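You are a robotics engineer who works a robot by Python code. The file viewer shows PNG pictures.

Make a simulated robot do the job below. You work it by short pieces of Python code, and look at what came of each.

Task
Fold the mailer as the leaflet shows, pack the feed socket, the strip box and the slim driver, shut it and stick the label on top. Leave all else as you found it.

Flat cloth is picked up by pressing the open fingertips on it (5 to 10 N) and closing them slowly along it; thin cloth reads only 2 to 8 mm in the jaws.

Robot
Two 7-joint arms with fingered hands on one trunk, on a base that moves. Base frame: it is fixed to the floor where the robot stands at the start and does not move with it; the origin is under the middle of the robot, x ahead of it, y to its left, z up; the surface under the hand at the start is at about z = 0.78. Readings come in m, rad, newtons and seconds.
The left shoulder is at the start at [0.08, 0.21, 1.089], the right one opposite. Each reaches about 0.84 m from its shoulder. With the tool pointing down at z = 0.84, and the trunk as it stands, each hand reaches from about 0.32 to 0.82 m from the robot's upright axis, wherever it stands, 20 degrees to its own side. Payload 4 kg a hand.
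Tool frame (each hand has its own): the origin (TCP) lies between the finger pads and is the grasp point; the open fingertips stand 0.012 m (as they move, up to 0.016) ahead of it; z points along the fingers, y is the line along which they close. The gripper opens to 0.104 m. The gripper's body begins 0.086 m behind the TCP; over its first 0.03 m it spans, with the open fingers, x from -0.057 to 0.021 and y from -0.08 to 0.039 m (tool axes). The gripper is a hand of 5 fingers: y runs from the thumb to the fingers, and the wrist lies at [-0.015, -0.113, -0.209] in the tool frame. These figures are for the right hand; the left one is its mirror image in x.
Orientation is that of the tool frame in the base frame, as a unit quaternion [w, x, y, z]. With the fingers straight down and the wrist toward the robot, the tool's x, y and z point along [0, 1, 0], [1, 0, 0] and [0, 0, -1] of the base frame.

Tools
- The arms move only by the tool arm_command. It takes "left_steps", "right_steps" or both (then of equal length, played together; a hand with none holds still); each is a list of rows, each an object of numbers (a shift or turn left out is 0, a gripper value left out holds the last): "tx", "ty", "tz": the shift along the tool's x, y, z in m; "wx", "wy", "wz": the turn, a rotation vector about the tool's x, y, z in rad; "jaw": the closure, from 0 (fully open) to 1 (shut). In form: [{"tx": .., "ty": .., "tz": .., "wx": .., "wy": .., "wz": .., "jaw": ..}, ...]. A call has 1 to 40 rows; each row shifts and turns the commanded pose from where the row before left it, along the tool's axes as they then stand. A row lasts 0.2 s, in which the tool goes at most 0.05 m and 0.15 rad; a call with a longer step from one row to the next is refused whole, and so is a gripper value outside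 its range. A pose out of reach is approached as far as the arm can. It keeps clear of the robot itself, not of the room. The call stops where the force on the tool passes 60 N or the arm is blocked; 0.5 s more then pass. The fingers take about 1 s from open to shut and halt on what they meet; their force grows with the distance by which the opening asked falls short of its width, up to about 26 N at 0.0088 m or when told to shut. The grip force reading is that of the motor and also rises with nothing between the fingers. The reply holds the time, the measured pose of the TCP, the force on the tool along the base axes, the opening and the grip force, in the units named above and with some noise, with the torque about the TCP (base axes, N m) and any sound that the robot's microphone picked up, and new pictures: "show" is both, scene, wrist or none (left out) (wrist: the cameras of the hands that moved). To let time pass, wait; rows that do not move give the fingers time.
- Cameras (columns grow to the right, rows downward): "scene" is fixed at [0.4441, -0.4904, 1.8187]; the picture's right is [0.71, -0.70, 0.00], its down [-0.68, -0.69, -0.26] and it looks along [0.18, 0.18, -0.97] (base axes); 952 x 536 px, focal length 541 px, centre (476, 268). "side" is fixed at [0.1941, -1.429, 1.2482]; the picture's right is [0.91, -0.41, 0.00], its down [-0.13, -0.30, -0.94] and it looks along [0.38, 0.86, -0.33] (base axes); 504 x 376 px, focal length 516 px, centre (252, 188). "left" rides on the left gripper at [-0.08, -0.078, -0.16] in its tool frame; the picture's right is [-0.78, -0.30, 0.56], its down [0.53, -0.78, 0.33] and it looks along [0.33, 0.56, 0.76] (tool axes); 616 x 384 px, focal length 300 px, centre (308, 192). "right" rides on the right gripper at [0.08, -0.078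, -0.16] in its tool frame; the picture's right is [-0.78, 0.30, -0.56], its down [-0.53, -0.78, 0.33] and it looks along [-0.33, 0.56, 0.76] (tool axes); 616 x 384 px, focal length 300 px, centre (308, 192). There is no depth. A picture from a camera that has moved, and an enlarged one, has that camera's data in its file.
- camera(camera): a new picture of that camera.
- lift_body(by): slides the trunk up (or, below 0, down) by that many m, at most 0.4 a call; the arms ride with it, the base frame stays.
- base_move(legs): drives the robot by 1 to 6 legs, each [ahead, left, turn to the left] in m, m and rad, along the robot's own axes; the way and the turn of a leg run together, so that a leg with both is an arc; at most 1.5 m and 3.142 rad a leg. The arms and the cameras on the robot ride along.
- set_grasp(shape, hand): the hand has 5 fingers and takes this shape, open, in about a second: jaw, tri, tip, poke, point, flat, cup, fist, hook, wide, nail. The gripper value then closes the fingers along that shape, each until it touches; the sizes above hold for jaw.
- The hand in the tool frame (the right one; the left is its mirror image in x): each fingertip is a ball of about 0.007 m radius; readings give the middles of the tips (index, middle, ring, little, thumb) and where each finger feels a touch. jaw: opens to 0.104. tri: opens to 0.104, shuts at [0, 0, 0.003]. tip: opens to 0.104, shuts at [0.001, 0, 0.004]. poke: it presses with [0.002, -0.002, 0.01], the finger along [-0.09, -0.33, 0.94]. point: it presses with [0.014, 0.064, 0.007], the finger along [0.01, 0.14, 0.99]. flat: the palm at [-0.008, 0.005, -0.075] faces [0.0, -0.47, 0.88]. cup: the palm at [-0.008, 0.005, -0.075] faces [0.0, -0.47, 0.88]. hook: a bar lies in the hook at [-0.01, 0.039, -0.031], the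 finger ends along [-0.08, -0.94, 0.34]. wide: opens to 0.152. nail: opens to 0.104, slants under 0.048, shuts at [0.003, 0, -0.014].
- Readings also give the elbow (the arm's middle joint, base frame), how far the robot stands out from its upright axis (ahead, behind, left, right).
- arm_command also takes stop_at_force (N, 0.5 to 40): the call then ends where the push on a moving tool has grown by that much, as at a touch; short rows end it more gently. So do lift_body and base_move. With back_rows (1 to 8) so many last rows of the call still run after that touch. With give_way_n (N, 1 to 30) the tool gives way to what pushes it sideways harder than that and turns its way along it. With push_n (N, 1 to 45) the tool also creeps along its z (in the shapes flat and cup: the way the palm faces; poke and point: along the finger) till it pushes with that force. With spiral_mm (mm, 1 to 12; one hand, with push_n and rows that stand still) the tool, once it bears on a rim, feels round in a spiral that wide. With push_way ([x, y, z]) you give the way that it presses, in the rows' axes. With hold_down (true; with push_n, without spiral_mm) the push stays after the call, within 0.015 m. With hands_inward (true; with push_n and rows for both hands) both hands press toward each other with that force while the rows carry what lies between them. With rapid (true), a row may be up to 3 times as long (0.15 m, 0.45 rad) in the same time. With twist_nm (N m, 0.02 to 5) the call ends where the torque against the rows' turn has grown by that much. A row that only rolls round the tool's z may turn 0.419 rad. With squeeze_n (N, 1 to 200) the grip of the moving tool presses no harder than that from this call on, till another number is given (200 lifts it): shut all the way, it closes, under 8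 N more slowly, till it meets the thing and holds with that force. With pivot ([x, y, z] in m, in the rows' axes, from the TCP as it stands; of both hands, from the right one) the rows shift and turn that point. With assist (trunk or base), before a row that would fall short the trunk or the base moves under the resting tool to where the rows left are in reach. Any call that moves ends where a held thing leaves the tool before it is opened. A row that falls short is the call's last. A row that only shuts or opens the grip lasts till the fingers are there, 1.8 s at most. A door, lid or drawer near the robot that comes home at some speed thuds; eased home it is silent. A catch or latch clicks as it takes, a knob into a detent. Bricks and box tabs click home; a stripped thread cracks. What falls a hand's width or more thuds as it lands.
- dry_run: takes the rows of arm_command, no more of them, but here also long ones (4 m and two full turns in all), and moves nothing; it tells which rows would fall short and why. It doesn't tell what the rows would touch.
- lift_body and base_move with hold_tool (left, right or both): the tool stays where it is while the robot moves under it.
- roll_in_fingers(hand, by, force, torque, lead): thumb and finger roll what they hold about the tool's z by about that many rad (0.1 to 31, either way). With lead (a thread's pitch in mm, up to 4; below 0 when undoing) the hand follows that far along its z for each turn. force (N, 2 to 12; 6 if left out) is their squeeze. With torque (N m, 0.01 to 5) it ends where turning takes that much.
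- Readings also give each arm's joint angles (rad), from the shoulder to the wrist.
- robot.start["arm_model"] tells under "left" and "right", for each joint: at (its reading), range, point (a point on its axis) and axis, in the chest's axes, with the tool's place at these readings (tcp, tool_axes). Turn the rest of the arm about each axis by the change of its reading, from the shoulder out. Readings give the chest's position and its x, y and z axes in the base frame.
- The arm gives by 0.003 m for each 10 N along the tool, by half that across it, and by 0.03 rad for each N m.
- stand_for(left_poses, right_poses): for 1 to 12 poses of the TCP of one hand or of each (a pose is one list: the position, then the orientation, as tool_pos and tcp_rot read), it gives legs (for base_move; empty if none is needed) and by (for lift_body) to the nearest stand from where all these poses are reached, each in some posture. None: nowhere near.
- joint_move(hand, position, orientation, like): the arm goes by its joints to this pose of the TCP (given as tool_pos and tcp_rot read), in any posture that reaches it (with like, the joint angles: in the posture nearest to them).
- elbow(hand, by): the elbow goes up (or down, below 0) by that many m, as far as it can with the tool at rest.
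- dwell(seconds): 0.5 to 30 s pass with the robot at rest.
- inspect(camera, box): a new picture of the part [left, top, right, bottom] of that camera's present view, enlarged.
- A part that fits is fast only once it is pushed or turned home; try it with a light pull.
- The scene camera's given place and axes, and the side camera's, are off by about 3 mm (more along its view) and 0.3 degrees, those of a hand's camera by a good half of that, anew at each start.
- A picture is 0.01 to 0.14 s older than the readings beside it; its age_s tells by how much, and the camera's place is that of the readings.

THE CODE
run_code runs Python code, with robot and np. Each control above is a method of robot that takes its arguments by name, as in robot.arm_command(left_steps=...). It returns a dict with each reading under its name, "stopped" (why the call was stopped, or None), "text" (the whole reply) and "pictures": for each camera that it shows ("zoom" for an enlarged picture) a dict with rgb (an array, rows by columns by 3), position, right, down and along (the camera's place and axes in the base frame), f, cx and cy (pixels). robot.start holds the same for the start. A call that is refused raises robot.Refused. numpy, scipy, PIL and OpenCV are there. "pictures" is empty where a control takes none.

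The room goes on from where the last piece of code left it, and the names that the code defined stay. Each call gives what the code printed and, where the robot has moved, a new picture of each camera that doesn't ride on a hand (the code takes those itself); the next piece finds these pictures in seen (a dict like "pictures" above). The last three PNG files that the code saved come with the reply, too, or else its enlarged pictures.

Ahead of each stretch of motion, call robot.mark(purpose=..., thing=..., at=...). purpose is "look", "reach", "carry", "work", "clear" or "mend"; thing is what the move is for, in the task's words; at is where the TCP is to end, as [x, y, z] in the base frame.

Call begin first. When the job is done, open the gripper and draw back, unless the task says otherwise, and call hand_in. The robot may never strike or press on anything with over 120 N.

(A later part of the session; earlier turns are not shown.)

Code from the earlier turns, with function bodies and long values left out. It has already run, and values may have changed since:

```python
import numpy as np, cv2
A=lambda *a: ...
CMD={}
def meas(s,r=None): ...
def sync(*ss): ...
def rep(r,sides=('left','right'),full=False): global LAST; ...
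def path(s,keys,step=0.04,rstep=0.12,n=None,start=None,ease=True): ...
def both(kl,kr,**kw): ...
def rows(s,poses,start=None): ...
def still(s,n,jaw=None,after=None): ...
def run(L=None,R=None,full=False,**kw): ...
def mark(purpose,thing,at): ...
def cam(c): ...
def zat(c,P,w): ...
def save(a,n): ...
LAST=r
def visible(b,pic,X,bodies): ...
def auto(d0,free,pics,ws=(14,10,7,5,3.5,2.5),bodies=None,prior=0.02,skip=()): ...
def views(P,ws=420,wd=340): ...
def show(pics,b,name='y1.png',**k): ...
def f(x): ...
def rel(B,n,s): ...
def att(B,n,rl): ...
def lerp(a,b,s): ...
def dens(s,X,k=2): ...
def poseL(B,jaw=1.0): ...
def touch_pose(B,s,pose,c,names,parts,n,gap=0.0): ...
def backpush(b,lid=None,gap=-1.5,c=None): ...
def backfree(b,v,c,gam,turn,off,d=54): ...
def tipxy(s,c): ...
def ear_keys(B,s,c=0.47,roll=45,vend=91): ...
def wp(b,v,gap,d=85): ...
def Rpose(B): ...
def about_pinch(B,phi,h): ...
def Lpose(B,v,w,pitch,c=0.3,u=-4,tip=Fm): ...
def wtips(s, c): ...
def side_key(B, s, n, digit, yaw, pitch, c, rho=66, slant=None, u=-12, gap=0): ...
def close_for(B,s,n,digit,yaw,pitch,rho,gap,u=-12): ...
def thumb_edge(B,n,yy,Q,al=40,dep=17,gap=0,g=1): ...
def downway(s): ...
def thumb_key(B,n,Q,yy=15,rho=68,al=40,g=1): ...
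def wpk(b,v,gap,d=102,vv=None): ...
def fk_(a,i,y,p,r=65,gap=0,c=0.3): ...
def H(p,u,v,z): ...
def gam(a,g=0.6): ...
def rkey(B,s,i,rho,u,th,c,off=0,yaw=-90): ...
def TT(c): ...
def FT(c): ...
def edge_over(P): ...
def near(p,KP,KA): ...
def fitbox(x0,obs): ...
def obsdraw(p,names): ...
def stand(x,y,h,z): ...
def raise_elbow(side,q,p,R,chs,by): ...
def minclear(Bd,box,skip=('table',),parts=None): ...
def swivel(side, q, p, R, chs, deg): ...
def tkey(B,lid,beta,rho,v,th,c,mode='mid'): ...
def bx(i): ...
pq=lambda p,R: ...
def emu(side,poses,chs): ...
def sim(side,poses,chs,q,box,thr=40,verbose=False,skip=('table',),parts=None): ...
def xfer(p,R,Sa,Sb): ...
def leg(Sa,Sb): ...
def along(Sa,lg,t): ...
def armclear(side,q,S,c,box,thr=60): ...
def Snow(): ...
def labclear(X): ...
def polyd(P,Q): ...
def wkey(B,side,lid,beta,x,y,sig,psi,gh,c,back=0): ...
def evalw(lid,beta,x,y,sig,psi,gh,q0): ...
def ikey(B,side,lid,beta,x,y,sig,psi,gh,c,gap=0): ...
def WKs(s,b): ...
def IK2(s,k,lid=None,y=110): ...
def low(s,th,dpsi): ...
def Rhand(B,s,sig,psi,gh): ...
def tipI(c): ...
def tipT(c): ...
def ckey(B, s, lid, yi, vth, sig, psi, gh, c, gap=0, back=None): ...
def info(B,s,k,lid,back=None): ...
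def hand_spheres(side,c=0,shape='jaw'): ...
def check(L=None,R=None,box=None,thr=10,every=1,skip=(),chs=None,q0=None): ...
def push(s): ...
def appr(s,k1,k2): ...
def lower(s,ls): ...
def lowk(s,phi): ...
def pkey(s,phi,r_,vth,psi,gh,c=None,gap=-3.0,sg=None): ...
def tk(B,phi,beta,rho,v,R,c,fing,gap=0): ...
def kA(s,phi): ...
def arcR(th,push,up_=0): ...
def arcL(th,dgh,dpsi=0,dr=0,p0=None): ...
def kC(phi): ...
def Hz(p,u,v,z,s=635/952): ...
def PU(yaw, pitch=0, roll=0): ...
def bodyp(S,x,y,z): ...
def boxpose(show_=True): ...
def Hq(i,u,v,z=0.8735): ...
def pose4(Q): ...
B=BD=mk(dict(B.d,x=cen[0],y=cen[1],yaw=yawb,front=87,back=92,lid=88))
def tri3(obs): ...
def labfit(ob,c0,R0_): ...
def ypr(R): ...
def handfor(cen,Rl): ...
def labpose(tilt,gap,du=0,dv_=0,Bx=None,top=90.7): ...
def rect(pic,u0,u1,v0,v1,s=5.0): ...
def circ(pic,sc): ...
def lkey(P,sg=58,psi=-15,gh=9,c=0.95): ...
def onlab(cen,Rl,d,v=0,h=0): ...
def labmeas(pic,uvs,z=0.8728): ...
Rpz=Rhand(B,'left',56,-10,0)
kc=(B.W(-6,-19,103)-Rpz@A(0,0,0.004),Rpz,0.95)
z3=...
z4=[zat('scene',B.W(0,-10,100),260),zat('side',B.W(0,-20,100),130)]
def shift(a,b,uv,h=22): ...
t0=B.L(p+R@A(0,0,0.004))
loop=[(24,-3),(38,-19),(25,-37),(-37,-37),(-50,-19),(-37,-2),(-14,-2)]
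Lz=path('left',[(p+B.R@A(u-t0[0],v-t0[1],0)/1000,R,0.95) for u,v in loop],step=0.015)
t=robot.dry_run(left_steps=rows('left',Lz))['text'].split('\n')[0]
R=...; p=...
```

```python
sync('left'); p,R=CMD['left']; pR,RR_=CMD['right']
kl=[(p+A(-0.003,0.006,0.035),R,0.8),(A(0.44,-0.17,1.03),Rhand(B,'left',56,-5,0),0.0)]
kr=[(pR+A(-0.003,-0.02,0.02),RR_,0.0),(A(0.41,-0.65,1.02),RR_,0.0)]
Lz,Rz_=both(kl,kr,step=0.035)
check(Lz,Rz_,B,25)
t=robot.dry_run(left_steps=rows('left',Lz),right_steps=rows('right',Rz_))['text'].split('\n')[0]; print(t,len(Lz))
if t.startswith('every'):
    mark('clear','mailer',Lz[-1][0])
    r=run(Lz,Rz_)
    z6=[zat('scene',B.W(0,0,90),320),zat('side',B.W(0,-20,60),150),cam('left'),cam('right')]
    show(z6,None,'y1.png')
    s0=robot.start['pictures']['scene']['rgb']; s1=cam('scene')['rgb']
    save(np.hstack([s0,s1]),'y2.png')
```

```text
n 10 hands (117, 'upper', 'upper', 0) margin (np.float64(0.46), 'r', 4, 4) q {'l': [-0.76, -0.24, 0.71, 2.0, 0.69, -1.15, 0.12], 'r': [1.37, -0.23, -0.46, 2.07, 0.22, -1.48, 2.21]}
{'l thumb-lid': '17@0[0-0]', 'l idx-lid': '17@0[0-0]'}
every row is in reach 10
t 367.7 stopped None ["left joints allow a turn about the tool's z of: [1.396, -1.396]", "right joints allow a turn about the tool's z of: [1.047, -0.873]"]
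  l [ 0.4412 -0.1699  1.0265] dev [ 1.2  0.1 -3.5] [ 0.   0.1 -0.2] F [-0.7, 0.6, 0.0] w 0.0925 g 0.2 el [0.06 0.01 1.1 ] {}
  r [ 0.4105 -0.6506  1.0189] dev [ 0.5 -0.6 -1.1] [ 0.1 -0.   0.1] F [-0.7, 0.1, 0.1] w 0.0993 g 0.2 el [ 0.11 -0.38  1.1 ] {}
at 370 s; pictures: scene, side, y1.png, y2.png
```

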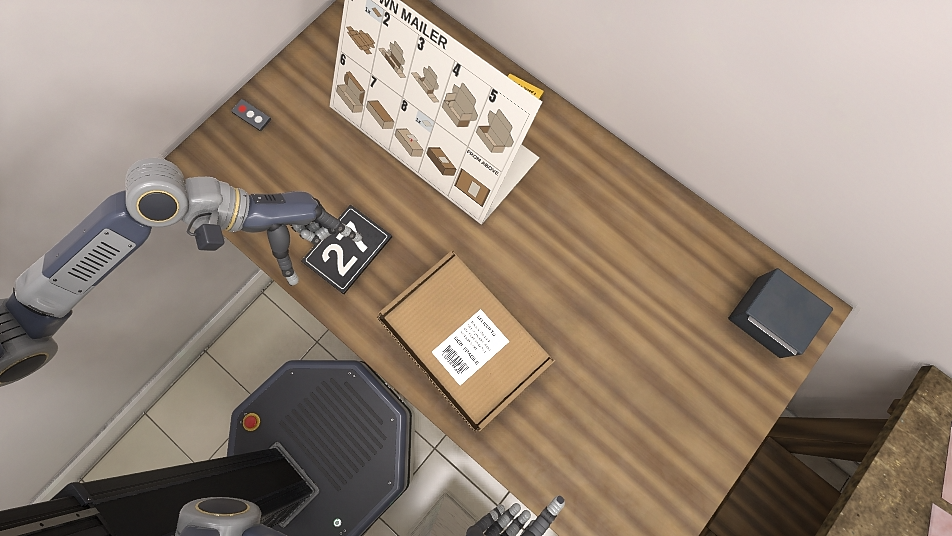

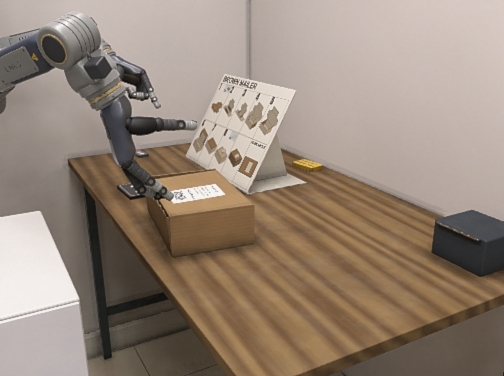

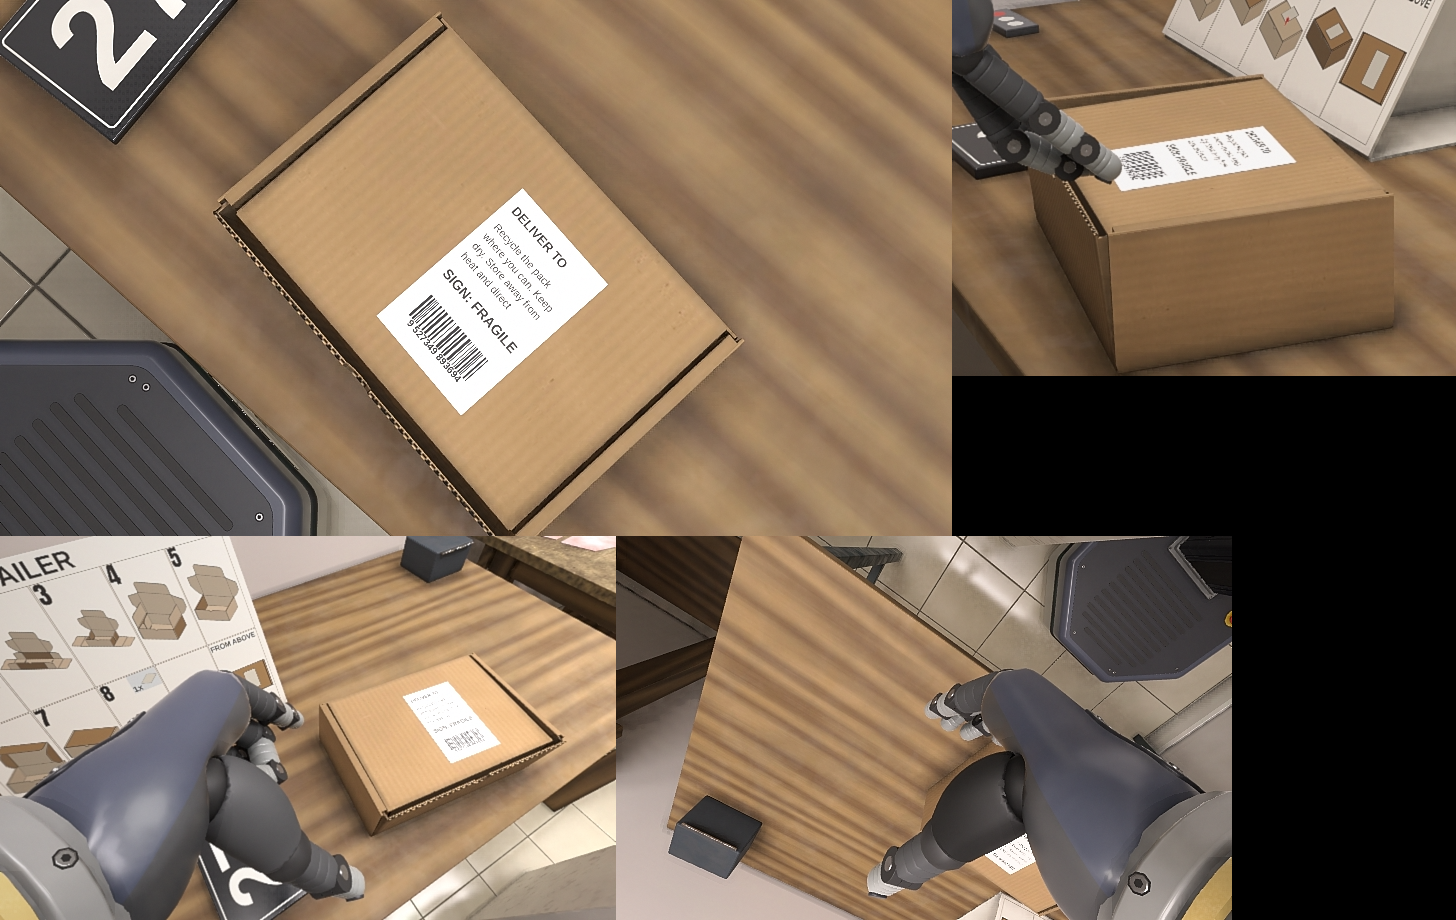

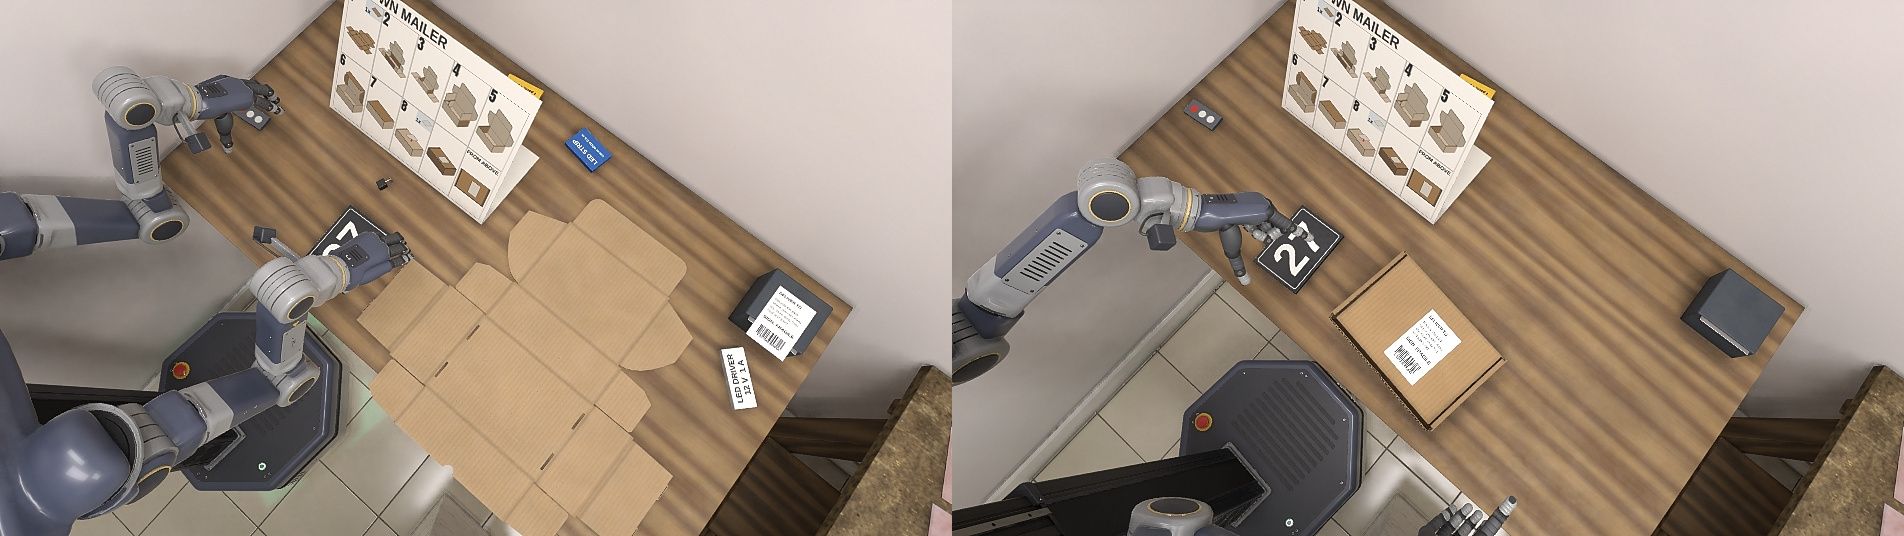

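```python
a=zat('side',B.W(-60,-120,70),84)
r=rep(robot.dwell(seconds=4))
b=zat('side',B.W(-60,-120,70),84); z7=zat('scene',B.W(0,0,90),320)
print('label',shift(z6[0],z7,(462,405)),'lid corner',shift(z6[0],z7,(237,208)))
Q=labmeas(z7,{'FL':(377,316),'FR':(461,415),'BR':(608,285),'BL':(522,188)})
show([a,b],None,'y1.png')
```

```text
t 376.1 stopped None 
  l [ 0.4411 -0.17    1.0263] dev [ 1.1  0.  -3.7] [ 0.   0.1 -0.2] F [0.2, -0.5, -0.5] w 0.0942 g 0.0 el [0.06 0.01 1.1 ] {'left_mean force': [-0.04, -0.19, 0.12]}
  r [ 0.4114 -0.6511  1.0186] dev [ 1.4 -1.1 -1.4] [ 0.  -0.1  0. ] F [0.0, -0.6, 0.5] w 0.0993 g 0.0 el [ 0.11 -0.38  1.1 ] {'right_mean force': [-0.02, -0.13, 0.0]}
label (array([0., 0.]), 1.0) lid corner (array([0., 0.]), 1.0)
{'FL': [-61.8, 19.2], 'FR': [-62.6, -55.9], 'BR': [51.0, -57.5], 'BL': [51.9, 19.1]}
centre [ -5.4 -19.1] yaw -0.8
at 377 s; pictures: scene, side, y1.png
```

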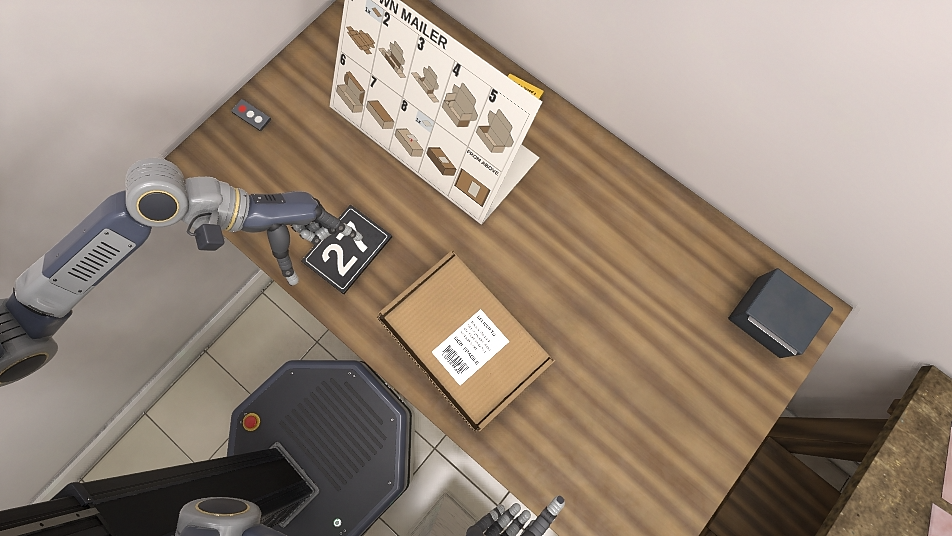

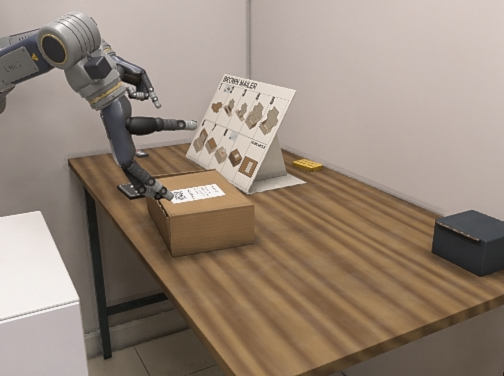

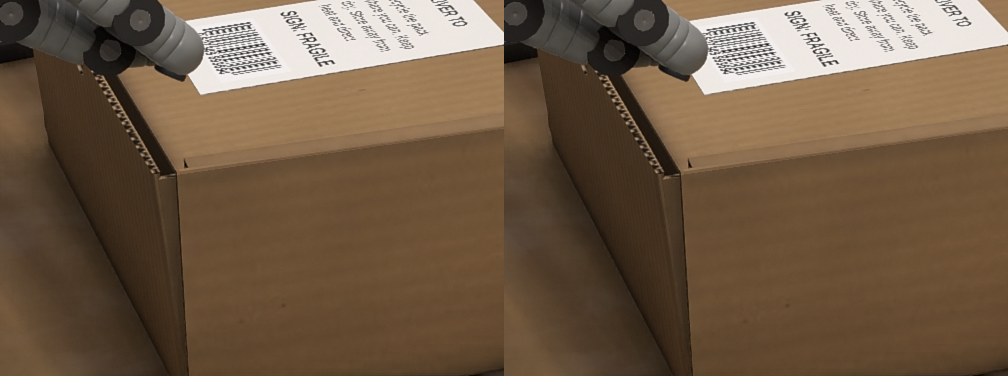

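Request:
hand_in()

```text
Handed in.
```

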